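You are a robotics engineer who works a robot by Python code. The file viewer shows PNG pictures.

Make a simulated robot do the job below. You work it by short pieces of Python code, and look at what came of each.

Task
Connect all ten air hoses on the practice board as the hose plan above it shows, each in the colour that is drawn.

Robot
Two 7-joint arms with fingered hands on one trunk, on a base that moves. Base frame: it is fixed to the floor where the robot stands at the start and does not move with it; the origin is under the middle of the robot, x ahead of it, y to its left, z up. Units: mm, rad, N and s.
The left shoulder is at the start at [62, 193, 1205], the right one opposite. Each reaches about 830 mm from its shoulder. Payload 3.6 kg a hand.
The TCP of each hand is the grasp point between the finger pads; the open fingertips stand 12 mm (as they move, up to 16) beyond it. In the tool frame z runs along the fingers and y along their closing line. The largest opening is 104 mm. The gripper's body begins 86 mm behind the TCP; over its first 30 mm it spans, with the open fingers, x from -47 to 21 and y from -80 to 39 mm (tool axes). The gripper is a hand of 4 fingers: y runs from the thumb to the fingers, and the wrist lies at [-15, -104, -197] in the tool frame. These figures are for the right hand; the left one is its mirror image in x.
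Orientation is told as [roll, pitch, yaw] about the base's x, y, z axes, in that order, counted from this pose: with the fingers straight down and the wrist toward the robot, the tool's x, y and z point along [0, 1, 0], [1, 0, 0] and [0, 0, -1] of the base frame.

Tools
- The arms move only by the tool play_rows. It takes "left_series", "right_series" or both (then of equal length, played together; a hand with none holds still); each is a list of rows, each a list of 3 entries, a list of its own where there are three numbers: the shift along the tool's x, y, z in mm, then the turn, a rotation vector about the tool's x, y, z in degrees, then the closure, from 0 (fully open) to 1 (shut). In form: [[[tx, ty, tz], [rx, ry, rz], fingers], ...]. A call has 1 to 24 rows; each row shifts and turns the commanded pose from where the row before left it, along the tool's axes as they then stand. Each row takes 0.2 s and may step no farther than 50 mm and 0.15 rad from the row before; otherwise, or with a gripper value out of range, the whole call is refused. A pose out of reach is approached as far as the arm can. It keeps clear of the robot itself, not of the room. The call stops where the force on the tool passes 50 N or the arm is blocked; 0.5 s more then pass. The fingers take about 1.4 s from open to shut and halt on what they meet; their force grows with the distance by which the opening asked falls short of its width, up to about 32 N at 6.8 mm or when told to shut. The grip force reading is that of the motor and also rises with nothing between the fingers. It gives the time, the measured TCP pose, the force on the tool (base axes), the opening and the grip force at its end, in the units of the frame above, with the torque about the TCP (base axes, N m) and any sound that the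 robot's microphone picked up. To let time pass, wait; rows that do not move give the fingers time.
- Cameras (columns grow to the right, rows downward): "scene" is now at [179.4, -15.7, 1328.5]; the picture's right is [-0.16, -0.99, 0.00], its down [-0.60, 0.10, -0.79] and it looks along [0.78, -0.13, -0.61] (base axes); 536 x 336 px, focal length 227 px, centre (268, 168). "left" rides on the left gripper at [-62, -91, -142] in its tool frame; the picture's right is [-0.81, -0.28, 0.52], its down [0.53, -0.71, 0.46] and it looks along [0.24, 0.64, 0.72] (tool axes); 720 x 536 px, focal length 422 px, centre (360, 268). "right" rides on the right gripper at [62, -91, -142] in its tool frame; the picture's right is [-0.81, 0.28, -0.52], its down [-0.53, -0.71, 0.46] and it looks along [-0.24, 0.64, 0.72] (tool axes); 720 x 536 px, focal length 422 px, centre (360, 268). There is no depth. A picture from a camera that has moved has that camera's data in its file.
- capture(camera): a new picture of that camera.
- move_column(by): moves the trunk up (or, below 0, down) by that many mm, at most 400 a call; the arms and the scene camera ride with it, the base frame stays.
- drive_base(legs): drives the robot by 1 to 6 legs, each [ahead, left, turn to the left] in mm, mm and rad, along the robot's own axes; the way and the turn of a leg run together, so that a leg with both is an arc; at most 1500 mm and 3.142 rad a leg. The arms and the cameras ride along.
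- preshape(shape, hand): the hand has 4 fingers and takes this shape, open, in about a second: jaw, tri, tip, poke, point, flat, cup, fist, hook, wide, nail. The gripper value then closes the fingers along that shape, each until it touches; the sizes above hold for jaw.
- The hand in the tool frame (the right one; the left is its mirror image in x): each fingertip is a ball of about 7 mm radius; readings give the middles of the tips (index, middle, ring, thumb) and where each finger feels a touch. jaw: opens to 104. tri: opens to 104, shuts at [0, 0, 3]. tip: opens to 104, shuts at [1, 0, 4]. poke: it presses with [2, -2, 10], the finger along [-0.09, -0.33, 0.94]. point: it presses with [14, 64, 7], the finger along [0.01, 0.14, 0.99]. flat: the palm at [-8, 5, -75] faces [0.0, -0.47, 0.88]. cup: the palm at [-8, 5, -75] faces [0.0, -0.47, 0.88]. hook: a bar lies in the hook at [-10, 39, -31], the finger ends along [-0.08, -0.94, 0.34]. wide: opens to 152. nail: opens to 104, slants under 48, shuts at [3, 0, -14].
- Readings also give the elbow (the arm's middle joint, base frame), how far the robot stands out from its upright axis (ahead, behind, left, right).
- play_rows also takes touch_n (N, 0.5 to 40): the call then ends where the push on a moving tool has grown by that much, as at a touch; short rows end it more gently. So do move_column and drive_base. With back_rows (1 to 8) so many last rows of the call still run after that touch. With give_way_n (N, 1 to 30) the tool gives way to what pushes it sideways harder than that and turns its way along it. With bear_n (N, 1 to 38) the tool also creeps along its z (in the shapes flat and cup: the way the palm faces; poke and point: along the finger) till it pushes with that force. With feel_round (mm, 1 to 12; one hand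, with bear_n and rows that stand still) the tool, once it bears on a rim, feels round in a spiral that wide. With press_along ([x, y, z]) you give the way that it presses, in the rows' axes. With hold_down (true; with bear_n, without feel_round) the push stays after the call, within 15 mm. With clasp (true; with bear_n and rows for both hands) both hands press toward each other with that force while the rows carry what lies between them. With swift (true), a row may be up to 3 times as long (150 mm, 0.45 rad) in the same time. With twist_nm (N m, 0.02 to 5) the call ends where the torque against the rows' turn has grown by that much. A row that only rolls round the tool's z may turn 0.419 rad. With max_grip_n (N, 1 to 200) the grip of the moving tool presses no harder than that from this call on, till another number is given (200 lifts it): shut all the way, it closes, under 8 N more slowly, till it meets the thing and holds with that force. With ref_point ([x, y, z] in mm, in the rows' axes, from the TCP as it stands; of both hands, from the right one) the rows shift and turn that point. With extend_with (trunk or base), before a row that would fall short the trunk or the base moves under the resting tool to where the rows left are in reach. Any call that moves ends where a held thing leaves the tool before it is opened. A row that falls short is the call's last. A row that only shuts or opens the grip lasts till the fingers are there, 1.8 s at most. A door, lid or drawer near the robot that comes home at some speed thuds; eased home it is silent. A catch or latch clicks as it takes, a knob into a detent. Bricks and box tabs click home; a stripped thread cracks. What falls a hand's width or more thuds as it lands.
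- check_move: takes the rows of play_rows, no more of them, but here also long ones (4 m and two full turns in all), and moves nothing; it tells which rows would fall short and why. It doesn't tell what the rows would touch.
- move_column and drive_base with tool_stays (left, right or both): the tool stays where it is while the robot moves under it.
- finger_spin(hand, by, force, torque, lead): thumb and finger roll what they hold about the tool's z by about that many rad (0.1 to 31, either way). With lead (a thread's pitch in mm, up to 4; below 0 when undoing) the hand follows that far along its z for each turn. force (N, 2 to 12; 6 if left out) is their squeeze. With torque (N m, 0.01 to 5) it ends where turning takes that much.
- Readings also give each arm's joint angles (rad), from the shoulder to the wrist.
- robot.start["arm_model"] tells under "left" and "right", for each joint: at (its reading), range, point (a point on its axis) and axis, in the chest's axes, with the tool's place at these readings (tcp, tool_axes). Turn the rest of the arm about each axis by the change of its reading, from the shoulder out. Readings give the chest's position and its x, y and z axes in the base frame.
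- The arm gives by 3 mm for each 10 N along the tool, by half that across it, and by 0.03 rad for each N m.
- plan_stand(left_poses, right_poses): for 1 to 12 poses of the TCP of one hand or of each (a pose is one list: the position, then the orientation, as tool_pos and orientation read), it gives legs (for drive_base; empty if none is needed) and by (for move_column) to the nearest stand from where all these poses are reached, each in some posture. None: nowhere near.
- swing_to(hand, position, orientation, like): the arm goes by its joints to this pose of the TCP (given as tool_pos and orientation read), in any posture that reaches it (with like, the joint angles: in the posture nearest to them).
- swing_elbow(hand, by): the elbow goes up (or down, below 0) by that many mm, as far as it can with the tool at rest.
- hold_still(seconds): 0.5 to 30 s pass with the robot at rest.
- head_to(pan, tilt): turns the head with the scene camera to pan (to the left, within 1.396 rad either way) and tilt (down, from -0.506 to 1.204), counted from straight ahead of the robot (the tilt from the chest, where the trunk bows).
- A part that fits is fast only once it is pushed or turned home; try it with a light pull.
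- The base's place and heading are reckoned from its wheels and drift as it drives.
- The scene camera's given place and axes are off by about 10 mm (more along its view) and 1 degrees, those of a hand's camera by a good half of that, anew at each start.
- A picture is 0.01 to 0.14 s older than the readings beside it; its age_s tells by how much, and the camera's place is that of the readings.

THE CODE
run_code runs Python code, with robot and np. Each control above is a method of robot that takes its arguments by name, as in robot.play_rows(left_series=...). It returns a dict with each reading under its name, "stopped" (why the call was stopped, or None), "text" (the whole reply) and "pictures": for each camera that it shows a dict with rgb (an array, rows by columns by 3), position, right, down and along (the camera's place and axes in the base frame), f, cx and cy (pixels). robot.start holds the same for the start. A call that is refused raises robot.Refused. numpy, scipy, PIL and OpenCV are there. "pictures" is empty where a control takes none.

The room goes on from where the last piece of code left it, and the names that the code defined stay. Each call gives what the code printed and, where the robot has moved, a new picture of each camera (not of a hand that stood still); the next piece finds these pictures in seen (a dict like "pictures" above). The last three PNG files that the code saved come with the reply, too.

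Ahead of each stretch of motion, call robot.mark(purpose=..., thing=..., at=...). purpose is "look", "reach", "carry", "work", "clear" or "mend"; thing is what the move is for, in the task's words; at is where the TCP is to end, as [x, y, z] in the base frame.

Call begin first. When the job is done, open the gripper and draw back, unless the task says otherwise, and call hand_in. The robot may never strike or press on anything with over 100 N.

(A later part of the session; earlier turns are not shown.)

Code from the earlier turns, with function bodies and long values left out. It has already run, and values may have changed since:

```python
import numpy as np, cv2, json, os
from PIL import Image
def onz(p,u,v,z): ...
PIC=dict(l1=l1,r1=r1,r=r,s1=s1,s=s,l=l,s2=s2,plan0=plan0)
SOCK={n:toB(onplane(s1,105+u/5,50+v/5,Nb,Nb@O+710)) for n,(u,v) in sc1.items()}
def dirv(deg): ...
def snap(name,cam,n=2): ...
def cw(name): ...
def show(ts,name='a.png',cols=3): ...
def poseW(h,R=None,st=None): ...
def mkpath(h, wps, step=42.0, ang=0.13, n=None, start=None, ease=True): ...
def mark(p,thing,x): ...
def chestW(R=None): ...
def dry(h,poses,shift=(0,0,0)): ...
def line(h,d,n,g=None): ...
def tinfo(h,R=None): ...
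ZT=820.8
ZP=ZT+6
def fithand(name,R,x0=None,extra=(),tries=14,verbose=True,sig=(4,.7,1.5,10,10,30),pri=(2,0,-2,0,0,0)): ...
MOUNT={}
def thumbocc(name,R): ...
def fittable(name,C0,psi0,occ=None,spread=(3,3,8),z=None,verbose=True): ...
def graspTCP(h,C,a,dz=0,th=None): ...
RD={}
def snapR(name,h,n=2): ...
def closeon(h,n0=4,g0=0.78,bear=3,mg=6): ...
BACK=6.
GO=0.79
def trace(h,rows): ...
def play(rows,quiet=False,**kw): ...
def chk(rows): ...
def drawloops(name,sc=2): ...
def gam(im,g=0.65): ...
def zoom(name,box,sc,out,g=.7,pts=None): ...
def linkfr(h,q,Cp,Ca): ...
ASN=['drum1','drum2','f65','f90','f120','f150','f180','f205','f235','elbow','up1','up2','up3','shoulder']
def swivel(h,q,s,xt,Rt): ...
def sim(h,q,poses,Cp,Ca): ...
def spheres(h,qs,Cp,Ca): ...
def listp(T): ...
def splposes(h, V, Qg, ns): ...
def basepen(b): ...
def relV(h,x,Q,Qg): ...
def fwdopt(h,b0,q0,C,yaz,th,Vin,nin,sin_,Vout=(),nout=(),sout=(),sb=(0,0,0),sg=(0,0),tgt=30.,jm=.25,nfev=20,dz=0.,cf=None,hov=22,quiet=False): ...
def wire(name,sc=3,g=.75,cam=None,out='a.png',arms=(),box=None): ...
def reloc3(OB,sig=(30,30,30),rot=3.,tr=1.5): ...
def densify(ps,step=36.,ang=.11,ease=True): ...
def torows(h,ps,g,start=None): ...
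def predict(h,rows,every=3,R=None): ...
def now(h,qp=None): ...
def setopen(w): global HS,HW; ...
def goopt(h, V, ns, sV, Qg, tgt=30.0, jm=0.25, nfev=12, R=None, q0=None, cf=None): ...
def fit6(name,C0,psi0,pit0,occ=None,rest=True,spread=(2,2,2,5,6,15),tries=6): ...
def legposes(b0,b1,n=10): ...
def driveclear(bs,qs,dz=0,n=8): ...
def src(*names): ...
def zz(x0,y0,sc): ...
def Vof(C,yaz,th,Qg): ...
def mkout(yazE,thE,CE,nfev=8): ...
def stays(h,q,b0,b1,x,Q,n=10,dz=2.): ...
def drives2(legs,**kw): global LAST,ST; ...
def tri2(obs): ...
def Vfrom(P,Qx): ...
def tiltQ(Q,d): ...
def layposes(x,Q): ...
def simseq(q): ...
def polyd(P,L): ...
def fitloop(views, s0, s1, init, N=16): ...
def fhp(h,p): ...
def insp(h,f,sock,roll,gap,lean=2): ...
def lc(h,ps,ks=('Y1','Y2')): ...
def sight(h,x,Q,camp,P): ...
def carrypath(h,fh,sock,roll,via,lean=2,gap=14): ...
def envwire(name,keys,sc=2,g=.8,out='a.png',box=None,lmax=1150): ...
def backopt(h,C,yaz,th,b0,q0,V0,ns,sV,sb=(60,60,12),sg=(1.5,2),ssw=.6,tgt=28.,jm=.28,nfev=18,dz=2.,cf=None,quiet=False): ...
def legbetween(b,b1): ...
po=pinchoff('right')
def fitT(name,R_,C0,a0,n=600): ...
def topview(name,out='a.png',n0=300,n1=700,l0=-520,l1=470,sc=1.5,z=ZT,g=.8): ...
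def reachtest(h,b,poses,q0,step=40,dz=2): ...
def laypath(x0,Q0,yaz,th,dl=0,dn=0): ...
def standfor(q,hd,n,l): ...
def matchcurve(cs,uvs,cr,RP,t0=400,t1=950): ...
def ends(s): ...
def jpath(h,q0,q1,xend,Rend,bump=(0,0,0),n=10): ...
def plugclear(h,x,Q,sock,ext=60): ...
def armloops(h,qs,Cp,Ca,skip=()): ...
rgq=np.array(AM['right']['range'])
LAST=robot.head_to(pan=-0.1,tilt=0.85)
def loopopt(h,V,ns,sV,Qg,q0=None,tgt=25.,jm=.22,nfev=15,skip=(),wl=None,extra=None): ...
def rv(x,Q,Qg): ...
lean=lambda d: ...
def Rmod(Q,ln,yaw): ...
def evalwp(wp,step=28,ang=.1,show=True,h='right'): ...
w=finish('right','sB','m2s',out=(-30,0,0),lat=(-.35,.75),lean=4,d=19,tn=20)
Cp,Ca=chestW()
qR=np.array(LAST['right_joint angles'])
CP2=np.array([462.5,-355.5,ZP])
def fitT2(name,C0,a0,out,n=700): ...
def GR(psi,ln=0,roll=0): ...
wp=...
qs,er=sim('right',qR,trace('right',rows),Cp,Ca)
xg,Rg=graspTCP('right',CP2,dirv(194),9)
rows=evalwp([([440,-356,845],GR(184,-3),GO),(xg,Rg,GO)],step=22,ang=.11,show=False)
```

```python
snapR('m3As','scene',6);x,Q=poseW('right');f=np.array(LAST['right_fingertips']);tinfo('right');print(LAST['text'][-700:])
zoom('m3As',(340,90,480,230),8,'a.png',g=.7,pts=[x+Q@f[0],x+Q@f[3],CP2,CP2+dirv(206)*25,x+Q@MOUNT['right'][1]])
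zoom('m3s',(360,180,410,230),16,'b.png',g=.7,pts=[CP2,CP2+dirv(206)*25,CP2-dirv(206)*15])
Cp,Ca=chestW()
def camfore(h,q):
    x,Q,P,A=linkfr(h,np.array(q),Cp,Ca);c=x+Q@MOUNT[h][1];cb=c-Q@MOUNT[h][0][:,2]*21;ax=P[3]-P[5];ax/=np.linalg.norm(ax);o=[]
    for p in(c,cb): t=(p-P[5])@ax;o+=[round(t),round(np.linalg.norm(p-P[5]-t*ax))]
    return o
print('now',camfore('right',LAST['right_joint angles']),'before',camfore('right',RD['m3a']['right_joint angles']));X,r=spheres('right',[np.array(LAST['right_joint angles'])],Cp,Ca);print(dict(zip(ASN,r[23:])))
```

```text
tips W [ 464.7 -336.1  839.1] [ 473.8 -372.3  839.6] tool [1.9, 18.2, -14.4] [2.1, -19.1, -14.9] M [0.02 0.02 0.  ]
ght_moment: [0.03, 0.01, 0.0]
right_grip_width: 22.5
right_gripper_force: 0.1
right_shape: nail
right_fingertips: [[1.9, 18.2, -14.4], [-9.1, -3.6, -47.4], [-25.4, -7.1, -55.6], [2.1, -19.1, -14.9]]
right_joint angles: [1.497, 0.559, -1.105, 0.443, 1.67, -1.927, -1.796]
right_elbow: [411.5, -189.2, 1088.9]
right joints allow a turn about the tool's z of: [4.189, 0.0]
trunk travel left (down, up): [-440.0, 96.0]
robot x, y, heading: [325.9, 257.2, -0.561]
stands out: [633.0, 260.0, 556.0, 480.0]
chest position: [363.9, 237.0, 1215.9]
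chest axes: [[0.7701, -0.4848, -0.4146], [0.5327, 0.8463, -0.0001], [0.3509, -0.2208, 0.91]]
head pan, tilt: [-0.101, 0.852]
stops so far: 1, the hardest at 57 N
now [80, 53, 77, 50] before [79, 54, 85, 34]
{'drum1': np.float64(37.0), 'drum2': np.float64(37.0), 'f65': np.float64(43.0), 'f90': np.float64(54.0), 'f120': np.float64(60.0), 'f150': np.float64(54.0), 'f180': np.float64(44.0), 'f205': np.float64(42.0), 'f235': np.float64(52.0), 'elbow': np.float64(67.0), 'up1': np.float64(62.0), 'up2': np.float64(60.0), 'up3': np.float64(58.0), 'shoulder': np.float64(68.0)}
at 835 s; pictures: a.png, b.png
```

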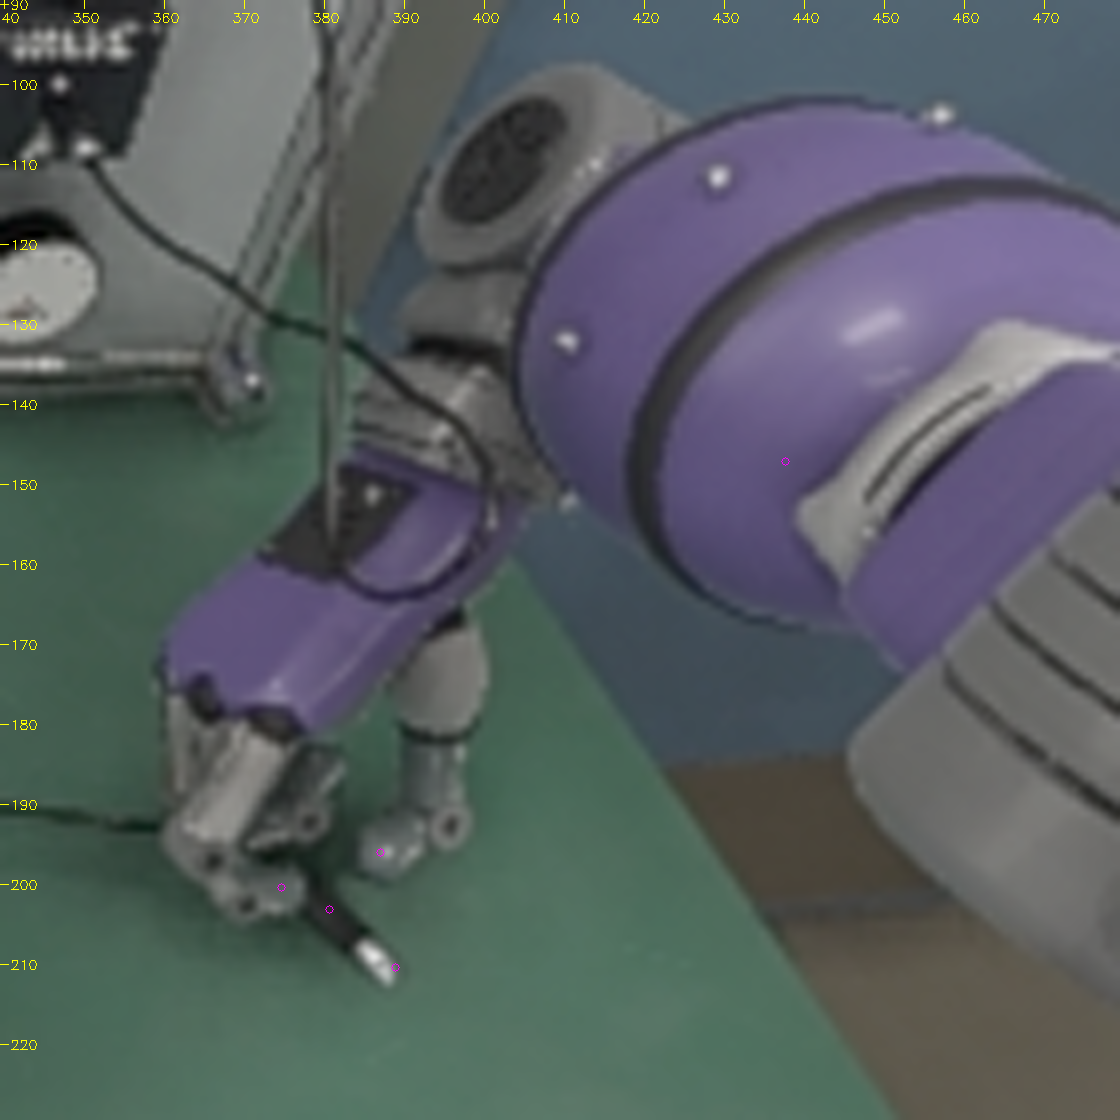

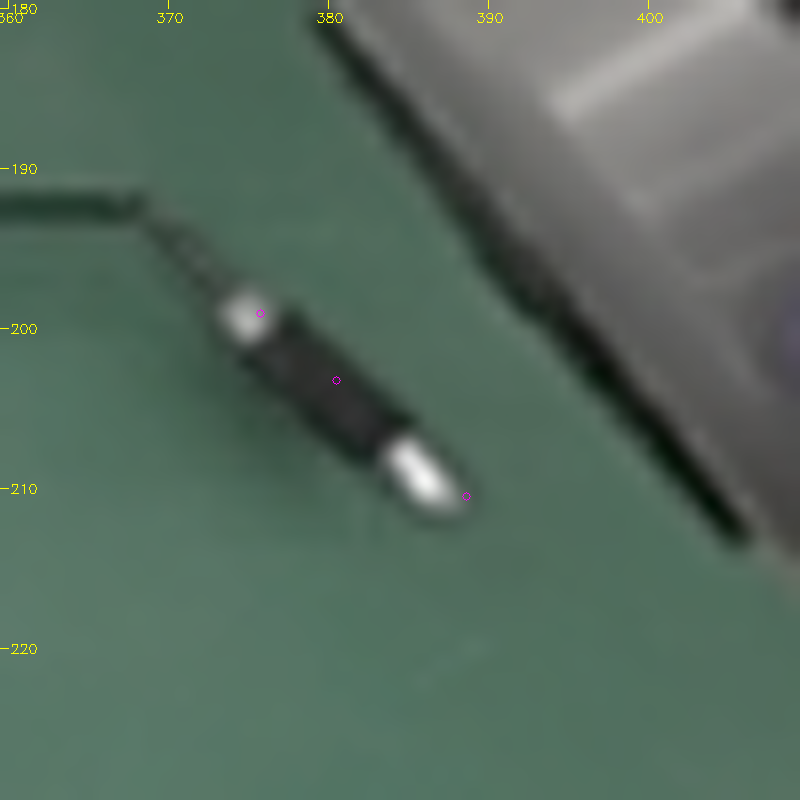

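```python
b=zz(360,180,16);cs=cw('m3s');pc=onz(cs,*b(249,316),ZP);pf=onz(cs,*b(393,450),ZP);pt=onz(cs,*b(455,505),ZP);a_=(pt-pc)/np.linalg.norm(pt-pc);print(pc,pf,pt,np.linalg.norm(pt-pc),np.degrees(np.arctan2(a_[1],a_[0])))
C_=((pc+a_*14.75)+(pf-a_*12.25)+(pt-a_*25))/3;print(C_)
ft=dict(C=C_,a=a_);a2=dirv(194)
xg,Rg=graspTCP('right',ft['C']-ft['a']*BACK+a2*BACK,a2,1.0);print(xg,poseW('right')[0])
t=chk({'right':mkpath('right',[(xg-[0,0,3],Rg,GO)],n=3,ease=False)})
```

```text
[ 475.72 -346.81  826.8 ] [ 449.3  -358.83  826.8 ] [ 438.83 -364.02  826.8 ] 40.700253603329855 -154.99262718231216
[ 461.41 -353.38  826.8 ]
[ 462.28 -350.96  815.86] [ 464.18 -354.97  825.5 ]
check: every row is in reach
right fingertips at the last pose, as now bent (base frame): [[541.0, -238.0, 826.0], [558.0, -267.0, 850.0], [574.0, -276.0, 849.0], [530.0, -274.0, 827.0]]
  right ends at [ 462. -351.  813.] max n tcp 464 cam 521 min z 813
at 835 s; pictures: scene
```

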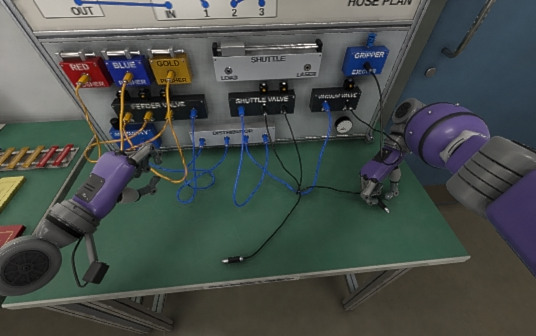

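```python
C_=np.array([461.4,-353.8,ZP]);xg,Rg=graspTCP('right',C_-a_*BACK+a2*BACK,a2,1.0)
R=play({'right':mkpath('right',[(xg+[0,0,6],Rg,GO),(xg,Rg,GO)],n=3,ease=False)})
closeon('right',4,GO,4.5,5);snapR('m3cs','scene',4);print(LAST['right_joint angles'])
if LAST['right_grip_width']>5:
    mark('carry','hose plug to LOAD',[672,2,1070])
    R=play({'right':line('right',(-8,0,20),3)});tinfo('right');snapR('m3ls','scene',4)
zoom('m3cs',(350,165,420,225),10,'a.png',g=.7);zoom('m3ls',(350,165,420,225),10,'b.png',g=.7)
```

```text
right t 835.8 tcp [ 461.4 -350.6  816.2] yaw/pitch [-166.    0.] F [ 0.4 -1.   0. ] w 22.5 gf 0.0 stop None
    right joints allow a turn about the tool's z of: [4.189, 0.0]
    stops so far: 1, the hardest at 57 N
right t 837.6 tcp [ 462.4 -351.1  813.1] yaw/pitch [-166.    -0.2] F [-0.3  0.8  3.3] w 12.1 gf 4.3 stop None
    right_touch: [[-0.5, 11.8, -7.9], -, -, [1.4, -14.5, -8.4]]
    right joints allow a turn about the tool's z of: [4.189, 0.0]
    stops so far: 1, the hardest at 57 N
  tips W [ 463.7 -338.9  826.8] [ 470.  -364.3  828. ] tool [2.7, 11.5, -14.1] [3.3, -14.6, -15.1] M [-0.02 -0.02 -0.06]
[1.492, 0.529, -1.107, 0.387, 1.658, -1.909, -1.831]
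right t 838.6 tcp [ 453.6 -352.9  833.3] yaw/pitch [-166.1    0. ] F [-0.1  0.1  0.5] w 8.0 gf 3.4 stop None
    right_touch: [[1.0, 4.8, -10.3], -, -, [4.4, -8.0, -8.7]]
    right joints allow a turn about the tool's z of: [4.363, -0.175]
    stops so far: 1, the hardest at 57 N
  tips W [ 454.6 -342.4  847.7] [ 460.8 -364.4  848. ] tool [3.7, 9.9, -14.3] [3.2, -12.9, -14.9] M [ 0.03 -0.01  0.02]
at 839 s; pictures: scene, right, a.png, b.png
```

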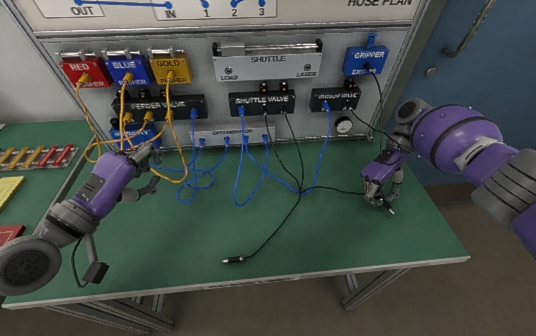

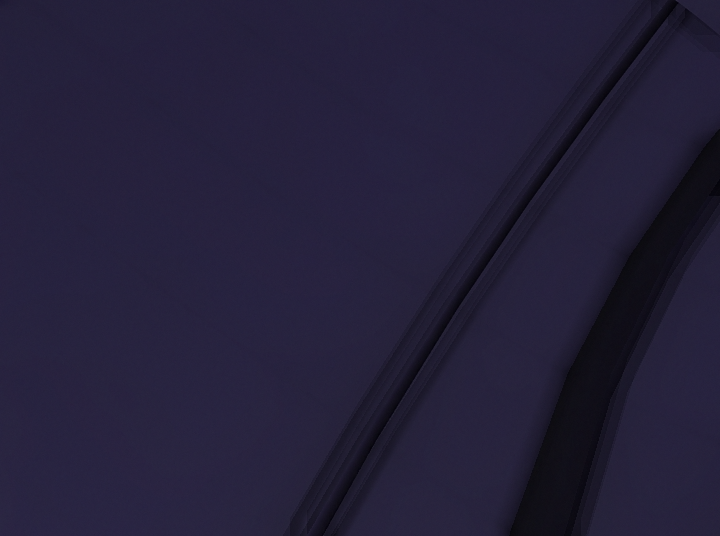

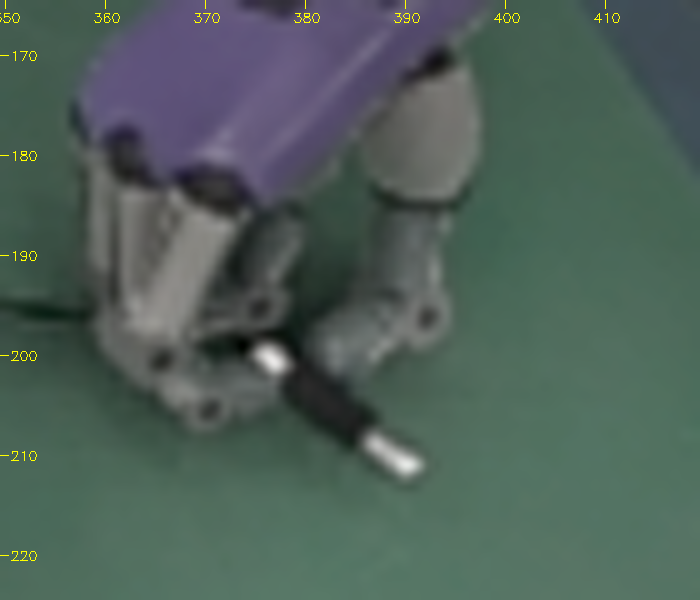

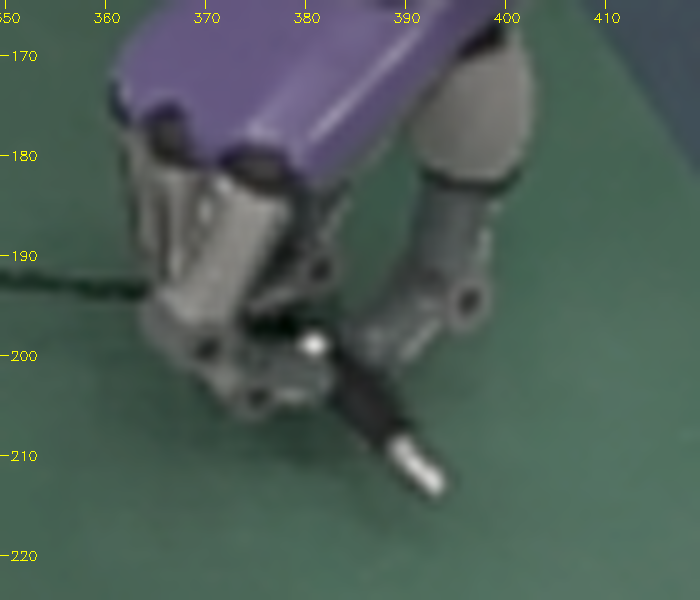

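```python
rows=evalwp([([428,-352,845],GR(180,-2),1.),([398,-335,850],GR(158,-2),1.)],step=20,ang=.09,show=False)
if 'every row' in chk({'right':rows}):
    R=play({'right':rows},max_grip_n=6);tinfo('right');snapR('m3l','right');print(LAST['right_joint angles'])
    fh=fithand('m3l',RD['m3l'],pri=(7,0,-3,0,4,0),sig=(4,.6,1.5,4,10,30),tries=8);show([fh['img']])
```

```text
check: every row is in reach
right fingertips at the last pose, as now bent (base frame): [[496.0, -202.0, 864.0], [502.0, -234.0, 894.0], [510.0, -249.0, 893.0], [478.0, -216.0, 864.0]]
  right ends at [ 398. -335.  850.] max n tcp 449 cam 500 min z 836
right t 840.8 tcp [ 398.6 -334.1  848.6] yaw/pitch [157.8  -2. ] F [ 0.5  0.2 -0.5] w 8.0 gf 3.4 stop None
    right_touch: [[0.6, 4.3, -10.2], -, -, [2.5, -7.8, -8.9]]
    right joints allow a turn about the tool's z of: [3.84, -1.92]
    stops so far: 1, the hardest at 57 N
  tips W [ 405.1 -326.   863.1] [ 397.2 -347.4  863.4] tool [3.7, 9.9, -14.3] [3.2, -12.9, -14.9] M [0.   0.01 0.01]
[1.009, 1.155, -0.834, 1.449, 2.037, -1.363, -1.021]
   m3l -656.0 along,left,up,yaw,pitch,spin [10.2  1.3 -5.6  9.3 -3.1  1.4]
   m3l -615.8 along,left,up,yaw,pitch,spin [10.   1.6 -4.8  9.9 -3.3 -3.1]
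   m3l -609.7 along,left,up,yaw,pitch,spin [10.4  1.  -6.4  6.7 -0.2 -2.7]
at 841 s; pictures: scene, right, a.png
```

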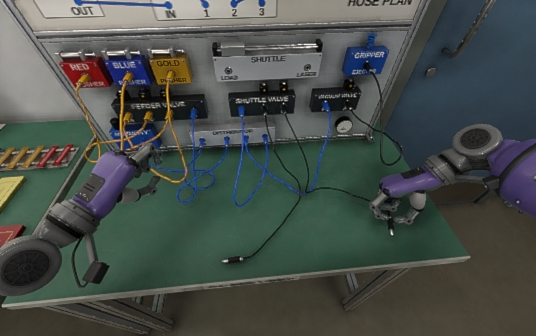

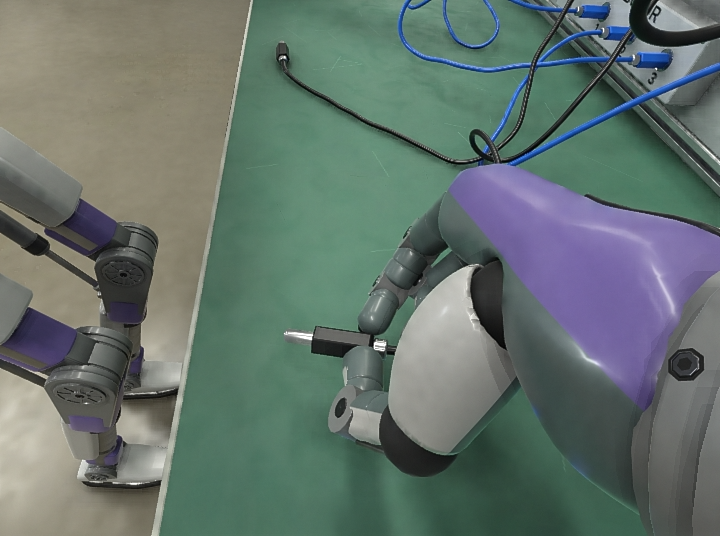

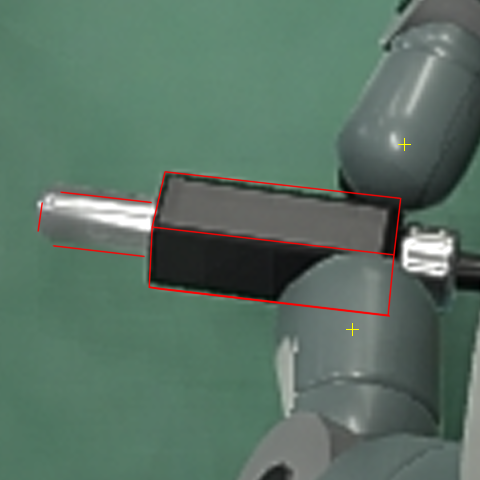

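```python
x,Q=poseW('right');Q2=GR(156,1);pp=x+Q@po;x2=np.array([pp[0],pp[1],ZT+13])-Q2@po
mark('mend','free plug of the black hose from SHUTTLE VALVE B',x2)
R=play({'right':mkpath('right',[(x2,Q2,1.)],n=4)+[[[0,0,0],[0,0,0],GO]]});snapR('m4A','right')
Cg=x2+Q2@fh['C'];Cg[2]=ZP;ft=fittable('m4A',Cg,165,thumbocc('m4A',R),spread=(3,3,8));show([ft['img']]);tinfo('right')
```

```text
right t 843.0 tcp [ 397.6 -334.5  819.9] yaw/pitch [156.2   1.2] F [ 0.3  1.2 -0.2] w 21.6 gf 0.1 stop None
    right joints allow a turn about the tool's z of: [4.014, -1.047]
    stops so far: 1, the hardest at 57 N
m4A plug [ 391.8 -333.6  826.8] psi 182.7 spin 12 score [-719, -717, -717, -715, -639]
  tips W [ 409.2 -319.7  833.9] [ 394.5 -354.6  834.5] tool [2.7, 18.3, -14.4] [2.6, -19.5, -15.4] M [0.01 0.02 0.01]
at 843 s; pictures: scene, right, a.png
```

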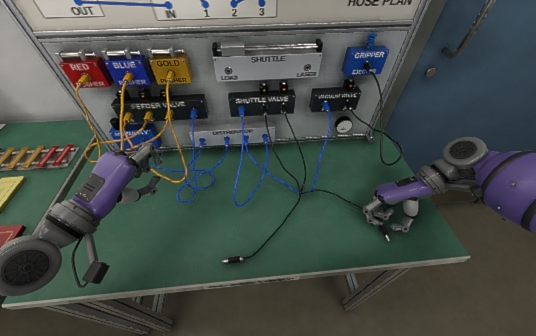

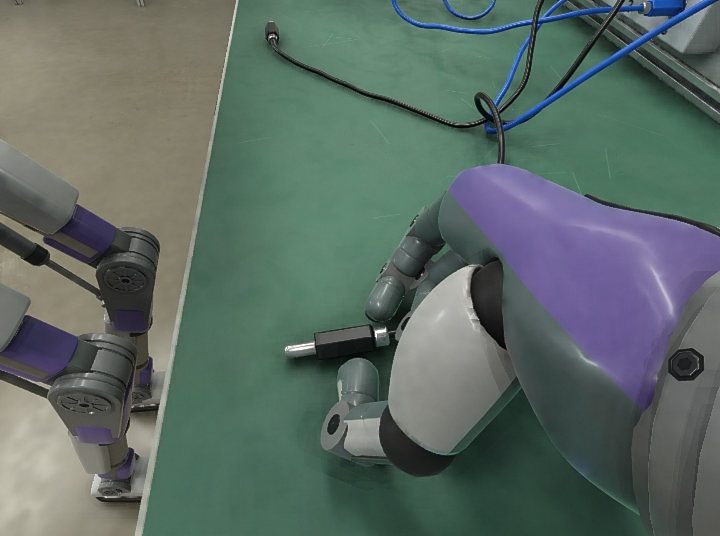

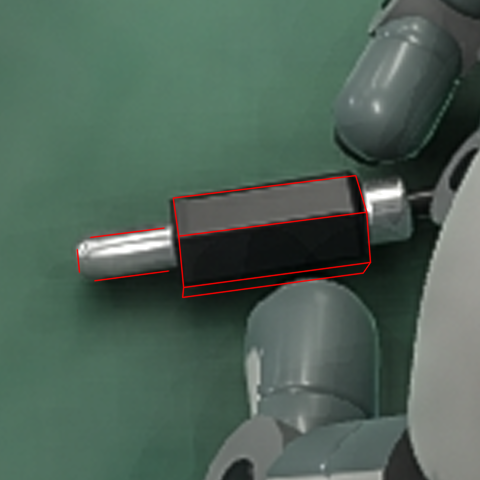

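```python
a2=dirv(180.5);C_=ft['C'];xg,Rg=graspTCP('right',C_+ft['a']*1.0-ft['a']*BACK+a2*BACK,a2,1.0);x,Q=poseW('right')
rows=mkpath('right',[(xg+[0,0,5],Rg,GO),(xg,Rg,GO)],step=10,ang=.11,ease=False);qs,er=sim('right',np.array(LAST['right_joint angles']),trace('right',rows),Cp,Ca);print(qs[-1].round(2),camfore('right',qs[-1]),armloops('right',qs,Cp,Ca,('K2',)))
if 'every row' in chk({'right':rows}):
    mark('reach','free plug of the black hose from SHUTTLE VALVE B',xg)
    R=play({'right':rows});snapR('m4B','right');zoom('m4B',(270,270,430,410),5,'b.png')
```

```text
[ 1.14  0.94 -0.94  1.21  1.88 -1.66 -1.31] [85, 43, 88, 24] {}
check: every row is in reach
right fingertips at the last pose, as now bent (base frame): [[496.0, -187.0, 831.0], [506.0, -219.0, 854.0], [520.0, -231.0, 854.0], [477.0, -219.0, 832.0]]
  right ends at [ 392. -332.  816.] max n tcp 396 cam 424 min z 816
right t 844.7 tcp [ 392.4 -332.1  816.6] yaw/pitch [-179.5    0. ] F [1.4 0.  0. ] w 21.7 gf 0.1 stop None
    right joints allow a turn about the tool's z of: [4.363, -1.571]
    stops so far: 1, the hardest at 57 N
at 845 s; pictures: scene, right, b.png
```

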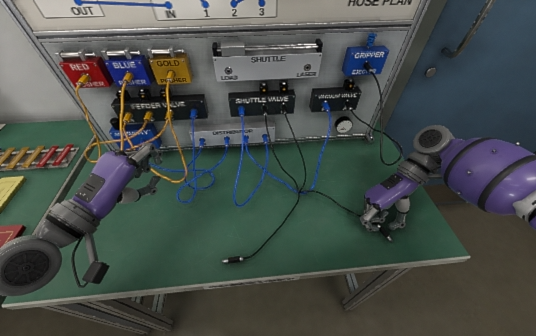

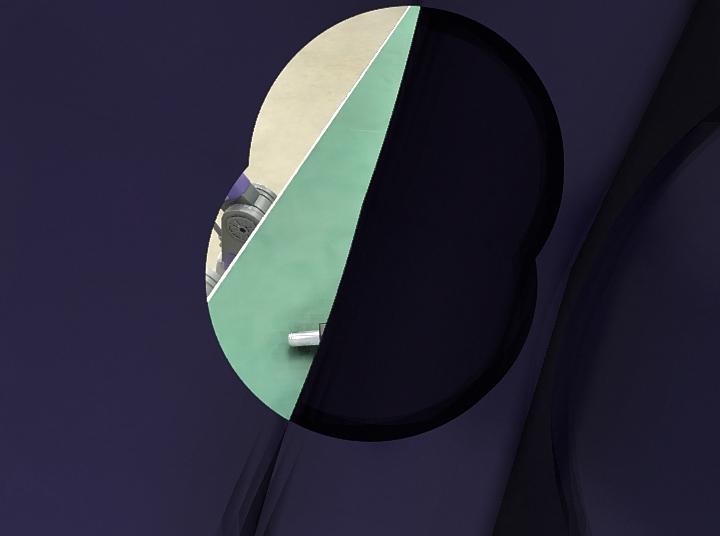

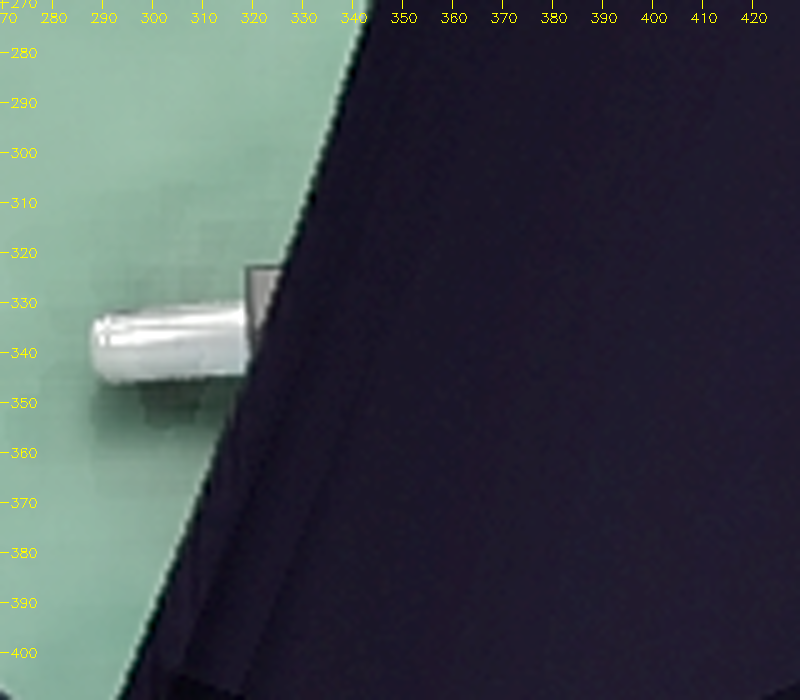

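```python
c=cw('m4B');a=zz(270,270,5);pt=onz(c,*a(100,348),ZP);pf=onz(c,*a(250,338),ZP);aa=(pt-pf)/np.linalg.norm(pt-pf);print(pt,pf,np.linalg.norm(pt-pf),np.degrees(np.arctan2(aa[1],aa[0]))%360,'C',pf-aa*12.25);tinfo('right')
snapR('m4Bs','scene',6);zoom('m4Bs',(335,180,425,250),11,'a.png',g=.7,pts=[pt,pf,pf-aa*27]);print(LAST.get('right_touch'))
zoom('m4A',(330,60,560,380),3,'b.png',g=.7)
```

```text
[ 363.29 -339.84  826.8 ] [ 374.83 -334.81  826.8 ] 12.589093331266563 203.55793304005533 C [ 386.06 -329.91  826.8 ]
  tips W [ 396.7 -313.8  830.6] [ 397.5 -351.6  831.4] tool [2.7, 18.3, -14.4] [2.6, -19.5, -15.4] M [0.01 0.03 0.01]
None
at 845 s; pictures: a.png, b.png
```

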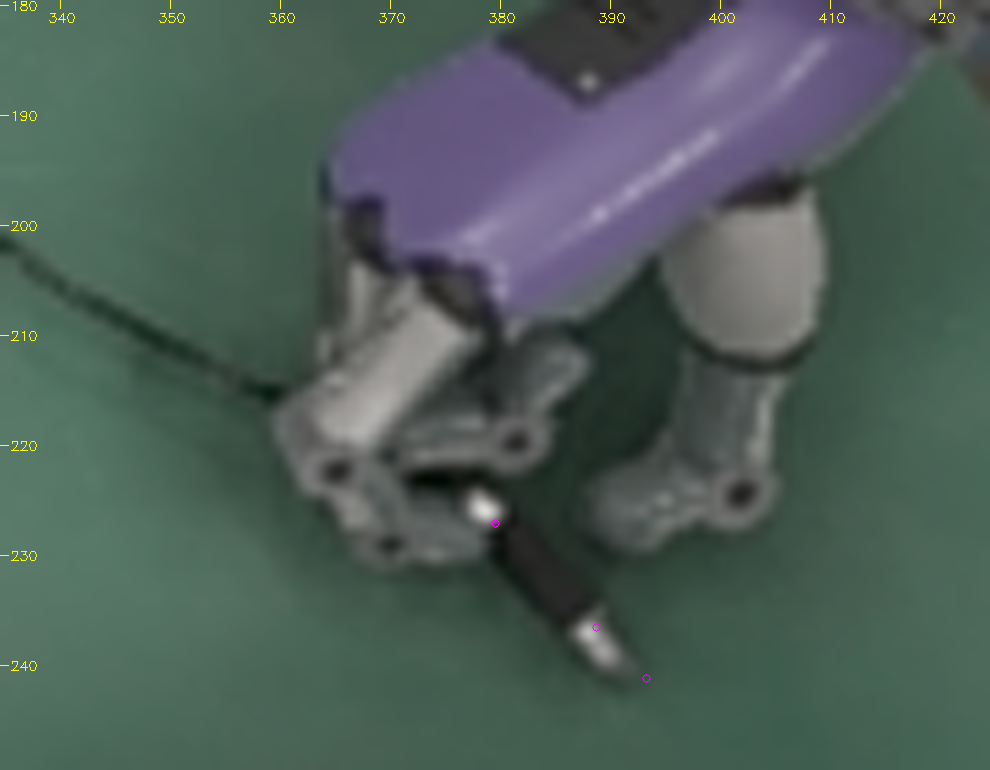

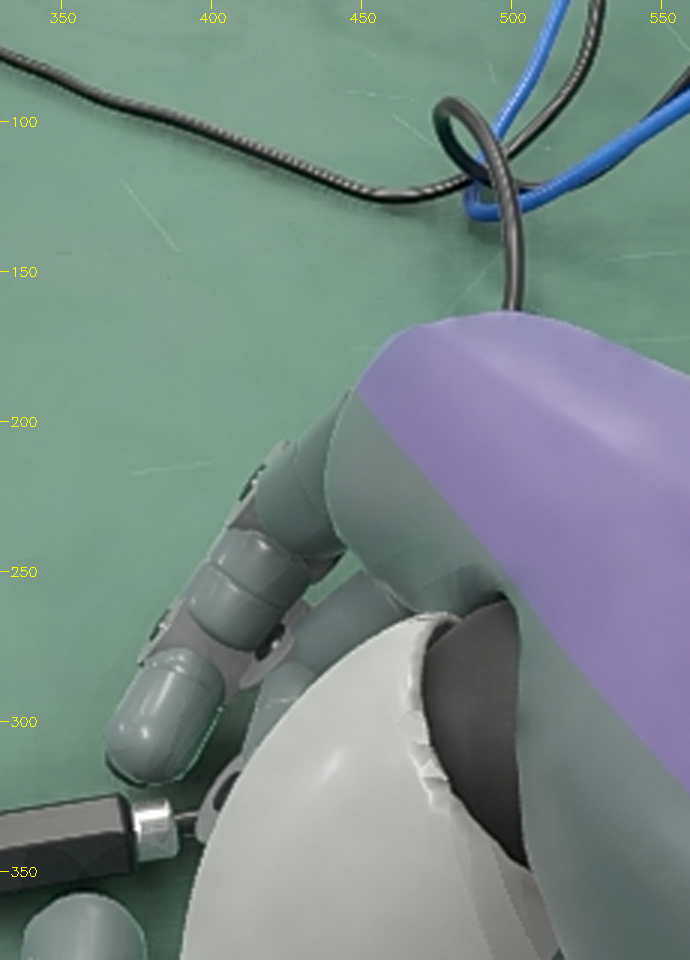

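```python
qR=np.array(LAST['right_joint angles']);Cp,Ca=chestW()
for k in('m3a','m3l','m4A','m4B','m3A'): print(k,camfore('right',RD[k]['right_joint angles']))
pp=np.array([393,-332,ZT+11.])
for psi in(160,168,176,184):
  for ln in(0,-7):
    Q_=GR(psi,ln);x_=pp-Q_@po;qs,er=sim('right',qR,densify([poseW('right'),(x_,Q_)]),Cp,Ca);s_=''
    for s in(-.8,-.4,0,.4,.8):
        q,e=swivel('right',qs[-1],s,Ca.T@(x_-Cp),Ca.T@Q_);s_+=' | %s z%d m%.2f'%(camfore('right',q)[:2],linkfr('right',q,Cp,Ca)[2][3][2],np.minimum(q-rgq[:,0],rgq[:,1]-q).min())
    print(psi,ln,s_)
```

```text
m3a [79, 54, 85, 34]
m3l [70, 66, 78, 47]
m4A [71, 64, 79, 45]
m4B [86, 43, 88, 23]
m3A [80, 53, 77, 50]
160 0  | [63, 72] z1123 m0.60 | [67, 68] z1101 m0.71 | [72, 63] z1077 m0.61 | [78, 56] z1047 m0.49 | [84, 45] z1014 m0.33
160 -7  | [53, 80] z1132 m0.66 | [58, 76] z1112 m0.76 | [63, 72] z1088 m0.75 | [70, 65] z1059 m0.62 | [79, 55] z1023 m0.46
168 0  | [69, 66] z1119 m0.63 | [74, 61] z1097 m0.60 | [79, 54] z1071 m0.50 | [84, 46] z1042 m0.37 | [89, 34] z1010 m0.22
168 -7  | [60, 74] z1128 m0.68 | [66, 70] z1106 m0.73 | [71, 64] z1081 m0.63 | [78, 56] z1051 m0.50 | [85, 44] z1016 m0.34
176 0  | [74, 61] z1117 m0.59 | [79, 54] z1093 m0.51 | [84, 47] z1067 m0.40 | [88, 37] z1038 m0.27 | [92, 25] z1008 m0.12
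176 -7  | [66, 69] z1124 m0.70 | [71, 64] z1102 m0.63 | [77, 57] z1076 m0.52 | [83, 47] z1045 m0.39 | [89, 35] z1012 m0.23
184 0  | [77, 57] z1115 m0.52 | [82, 50] z1091 m0.42 | [86, 41] z1065 m0.31 | [91, 31] z1036 m0.18 | [94, 20] z1008 m0.04
184 -7  | [70, 65] z1122 m0.63 | [76, 59] z1098 m0.54 | [81, 51] z1072 m0.43 | [87, 41] z1041 m0.29 | [91, 29] z1009 m0.14
at 845 s; pictures: none, as the robot has not moved
```

```python
snap('sK2a','scene',3);snapR('rK2a','right');snap('lK2a','left',2)
topview('sK2a','a.png',n0=300,n1=700,l0=-500,l1=200,sc=2)
Image.fromarray(gam(PIC['rK2a']['rgb'],.7)).save('b.png')
Image.fromarray(cv2.resize(gam(PIC['sK2a']['rgb'],.7),None,fx=2.5,fy=2.5,interpolation=cv2.INTER_CUBIC)).save('c.png')
tinfo('right');print(poseW('right')[0],LAST['right_joint angles'],LAST.get('right_elbow'))
```

```text
tips W [ 396.7 -313.8  830.6] [ 397.5 -351.6  831.4] tool [2.7, 18.3, -14.4] [2.6, -19.5, -15.4] M [0.01 0.03 0.01]
[ 392.43 -332.14  816.6 ] [1.134, 0.941, -0.922, 1.222, 1.876, -1.662, -1.299] [274.8, -218.4, 1064.7]
at 845 s; pictures: a.png, b.png, c.png
```

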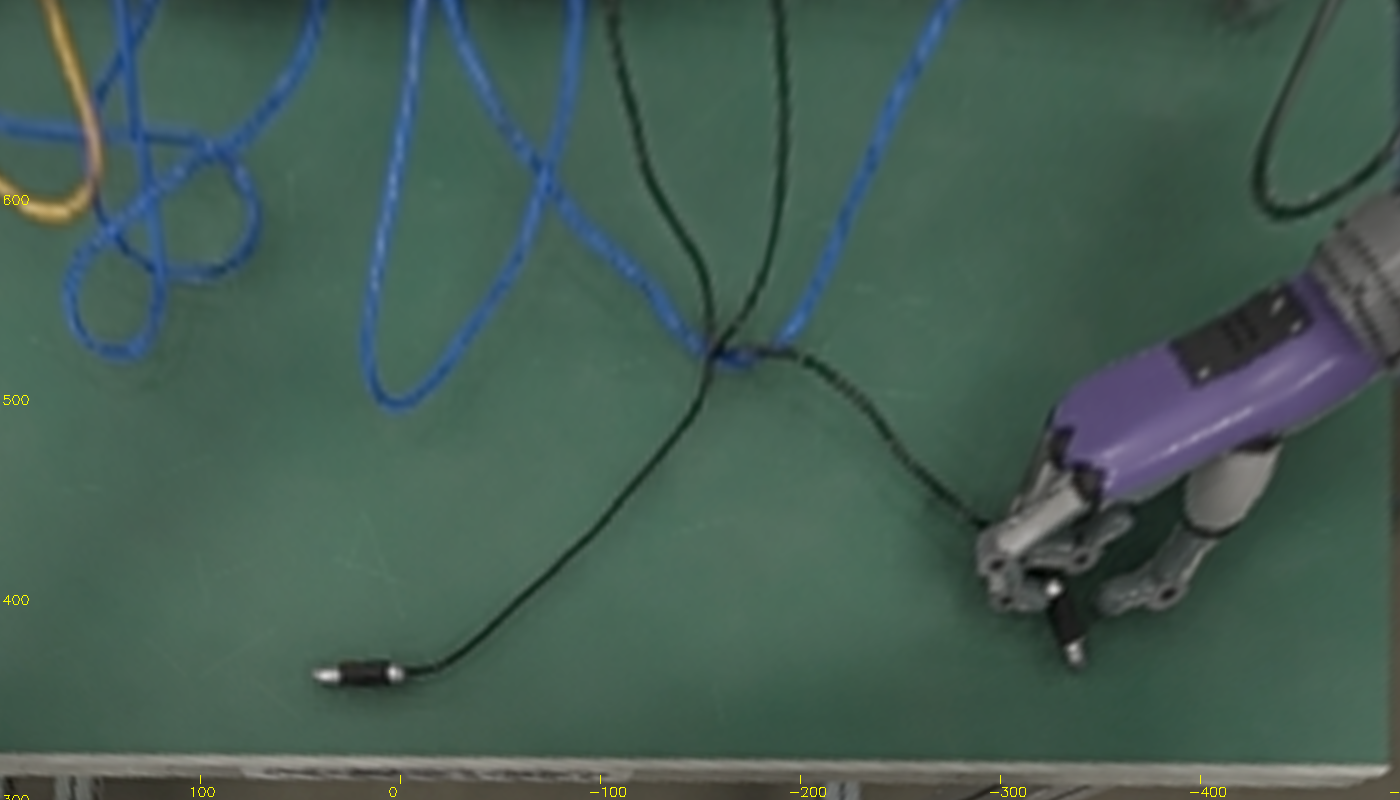

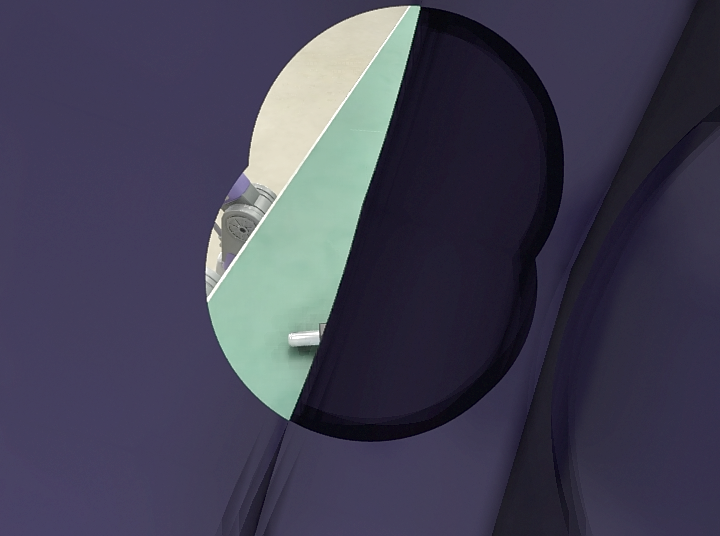

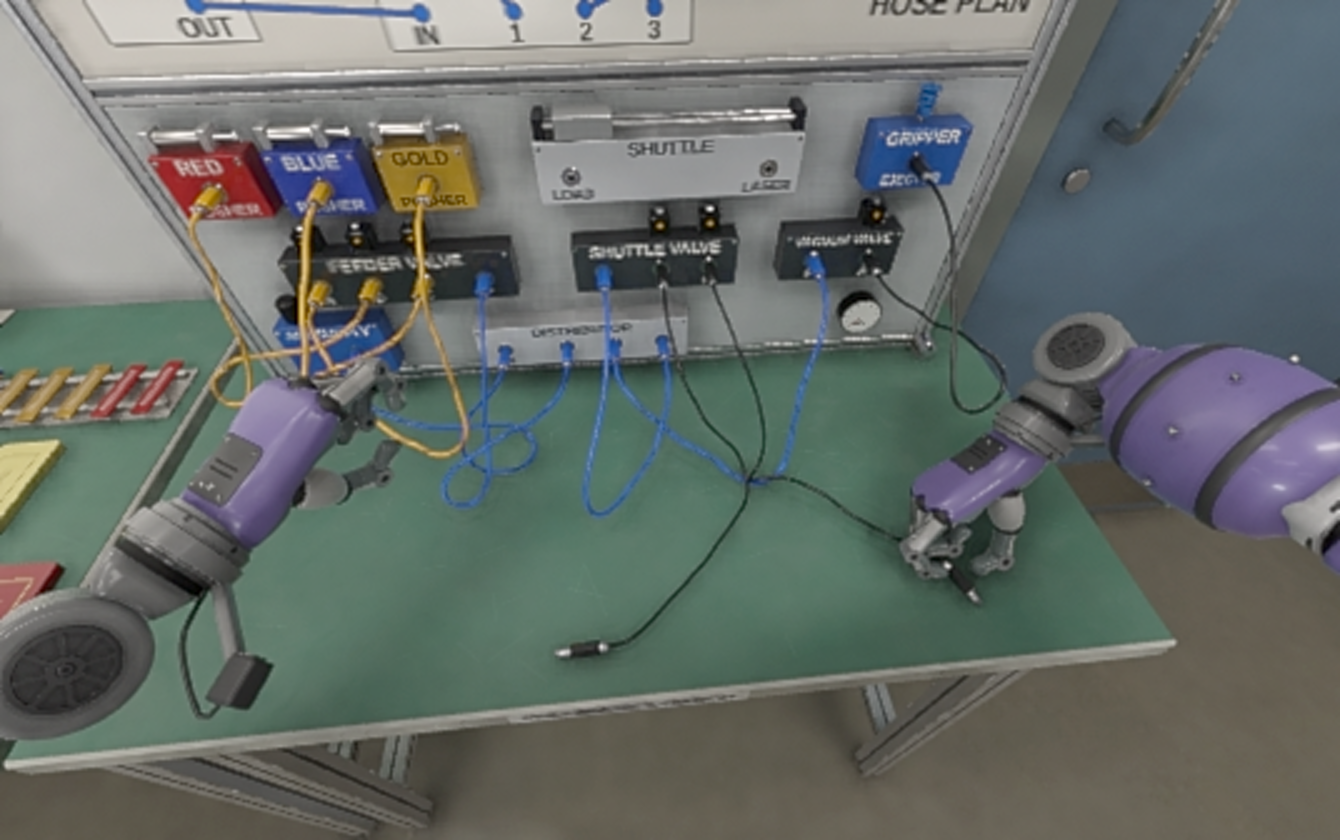

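```python
print({k:v.round(1) for k,v in SOCK.items() if k in('sA','sB','sP','LOAD','LASER')})
x,Q=poseW('right');P=x+Q@po;print(P)
Qn=GR(176,-7);Pn=np.array([392.5,-330.5,P[2]+3]);xn=Pn-Qn@po
rows=evalwp([(xn,Qn,GO)],step=6,ang=.06)
Cp,Ca=chestW()
if 'every row' in chk({'right':rows}):
    mark('mend','plug of the black hose for LOAD',xn)
    R=play({'right':rows});tinfo('right');print(camfore('right',R['right_joint angles']))
    snapR('rK2b','right');snap('sK2b','scene',3)
    Image.fromarray(gam(PIC['rK2b']['rgb'],.7)).save('b.png')
    topview('sK2b','a.png',n0=320,n1=520,l0=-450,l1=-200,sc=4,z=ZP)
```

```text
{'LOAD': array([ 685.8,   -1.1, 1080.5]), 'LASER': array([ 685.8, -181.1, 1080.6]), 'sP': array([685.8, -21.3, 980. ]), 'sA': array([685.8, -81.5, 980. ]), 'sB': array([ 685.8, -131.4,  980. ])}
[ 396.9  -333.09  830.53]
0 [ 392. -332.  817.] [ 1.12  0.96 -0.91  1.25  1.88 -1.64 -1.29] low 2 {}
1 [ 391. -331.  818.] [ 1.09  1.   -0.89  1.31  1.89 -1.58 -1.28] low 3 {}
2 [ 390. -330.  819.] [ 1.05  1.04 -0.87  1.37  1.9  -1.52 -1.27] low 4 {'K1': (45, 0, 'palm')}
3 [ 390. -329.  819.] [ 1.04  1.06 -0.87  1.4   1.9  -1.48 -1.26] low 5 {'K1': (44, 0, 'palm')}
check: every row is in reach
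right fingertips at the last pose, as now bent (base frame): [[494.0, -183.0, 834.0], [500.0, -215.0, 860.0], [513.0, -227.0, 862.0], [473.0, -213.0, 835.0]]
  right ends at [ 390. -329.  819.] max n tcp 392 cam 418 min z 817
right t 845.8 tcp [ 389.1 -328.8  819.8] yaw/pitch [176.3  -6.8] F [ 0.5 -0.4  0.9] w 21.7 gf 0.1 stop None
    right joints allow a turn about the tool's z of: [3.84, -1.92]
    stops so far: 1, the hardest at 57 N
  tips W [ 393.  -310.7  834.2] [ 391.  -348.5  835.1] tool [2.7, 18.3, -14.4] [2.6, -19.5, -15.4] M [ 0.    0.01 -0.02]
[77, 56, 84, 37]
at 847 s; pictures: scene, right, b.png, a.png
```

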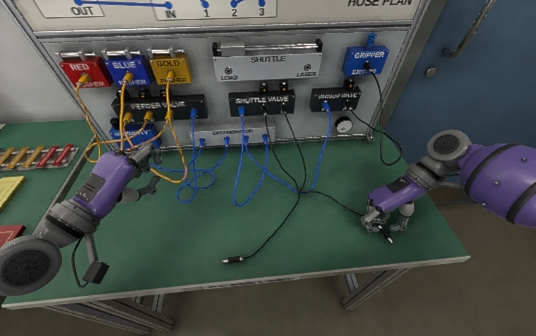

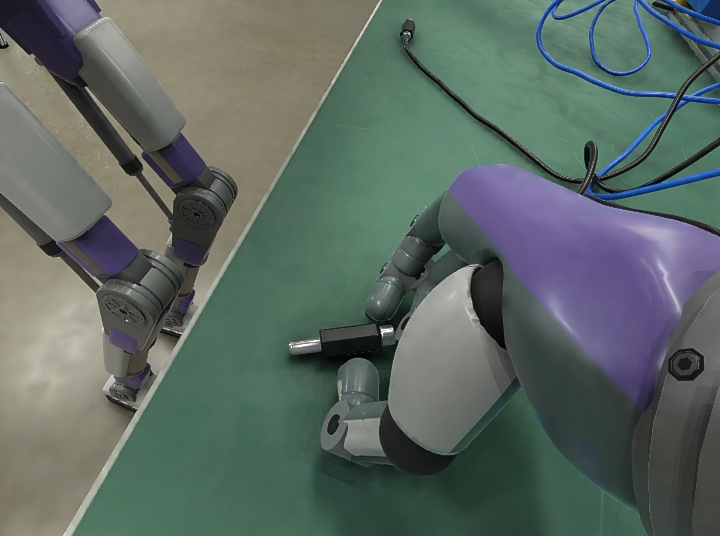

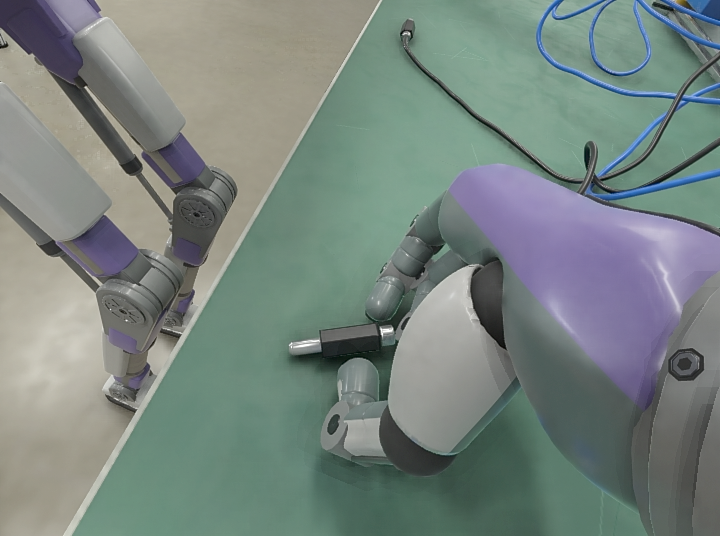

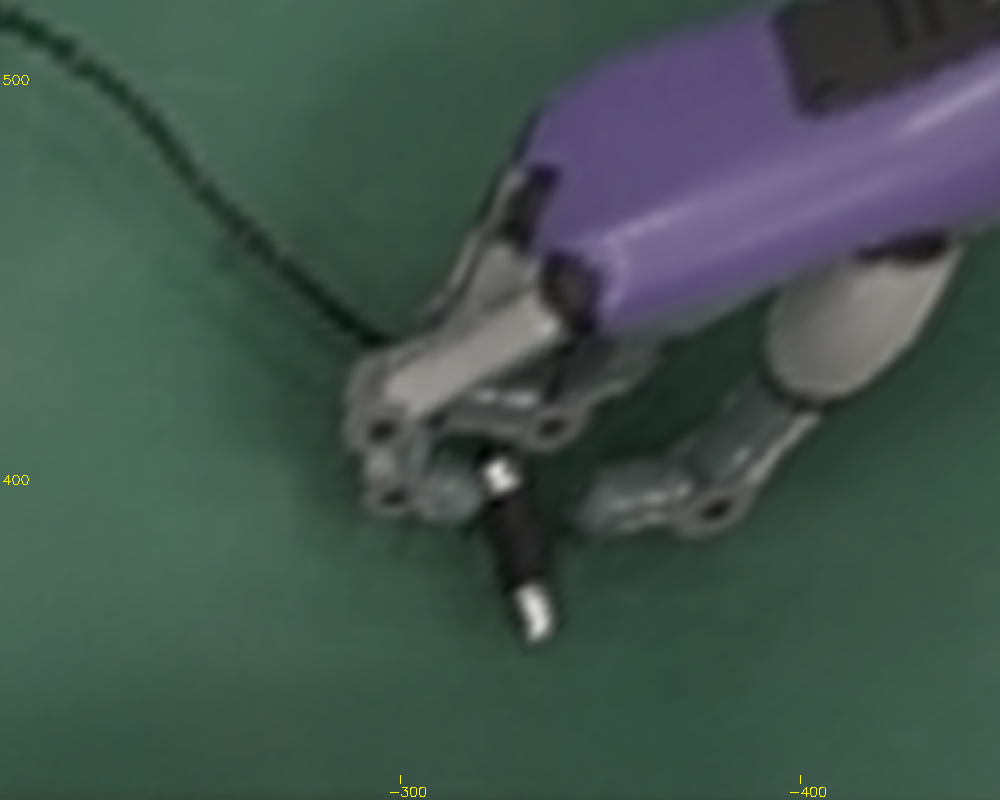

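```python
ft=fittable('rK2b',np.array([387,-329.,ZP]),193,thumbocc('rK2b',RD['rK2b']),spread=(3.5,3.5,6));show([ft['img']])
zoom('rK2b',(500,0,720,250),5,'b.png')
```

```text
rK2b plug [ 382.9 -327.8  826.8] psi 204.8 spin 17 score [-723, -631, -625, -615, -584]
at 847 s; pictures: a.png, b.png
```

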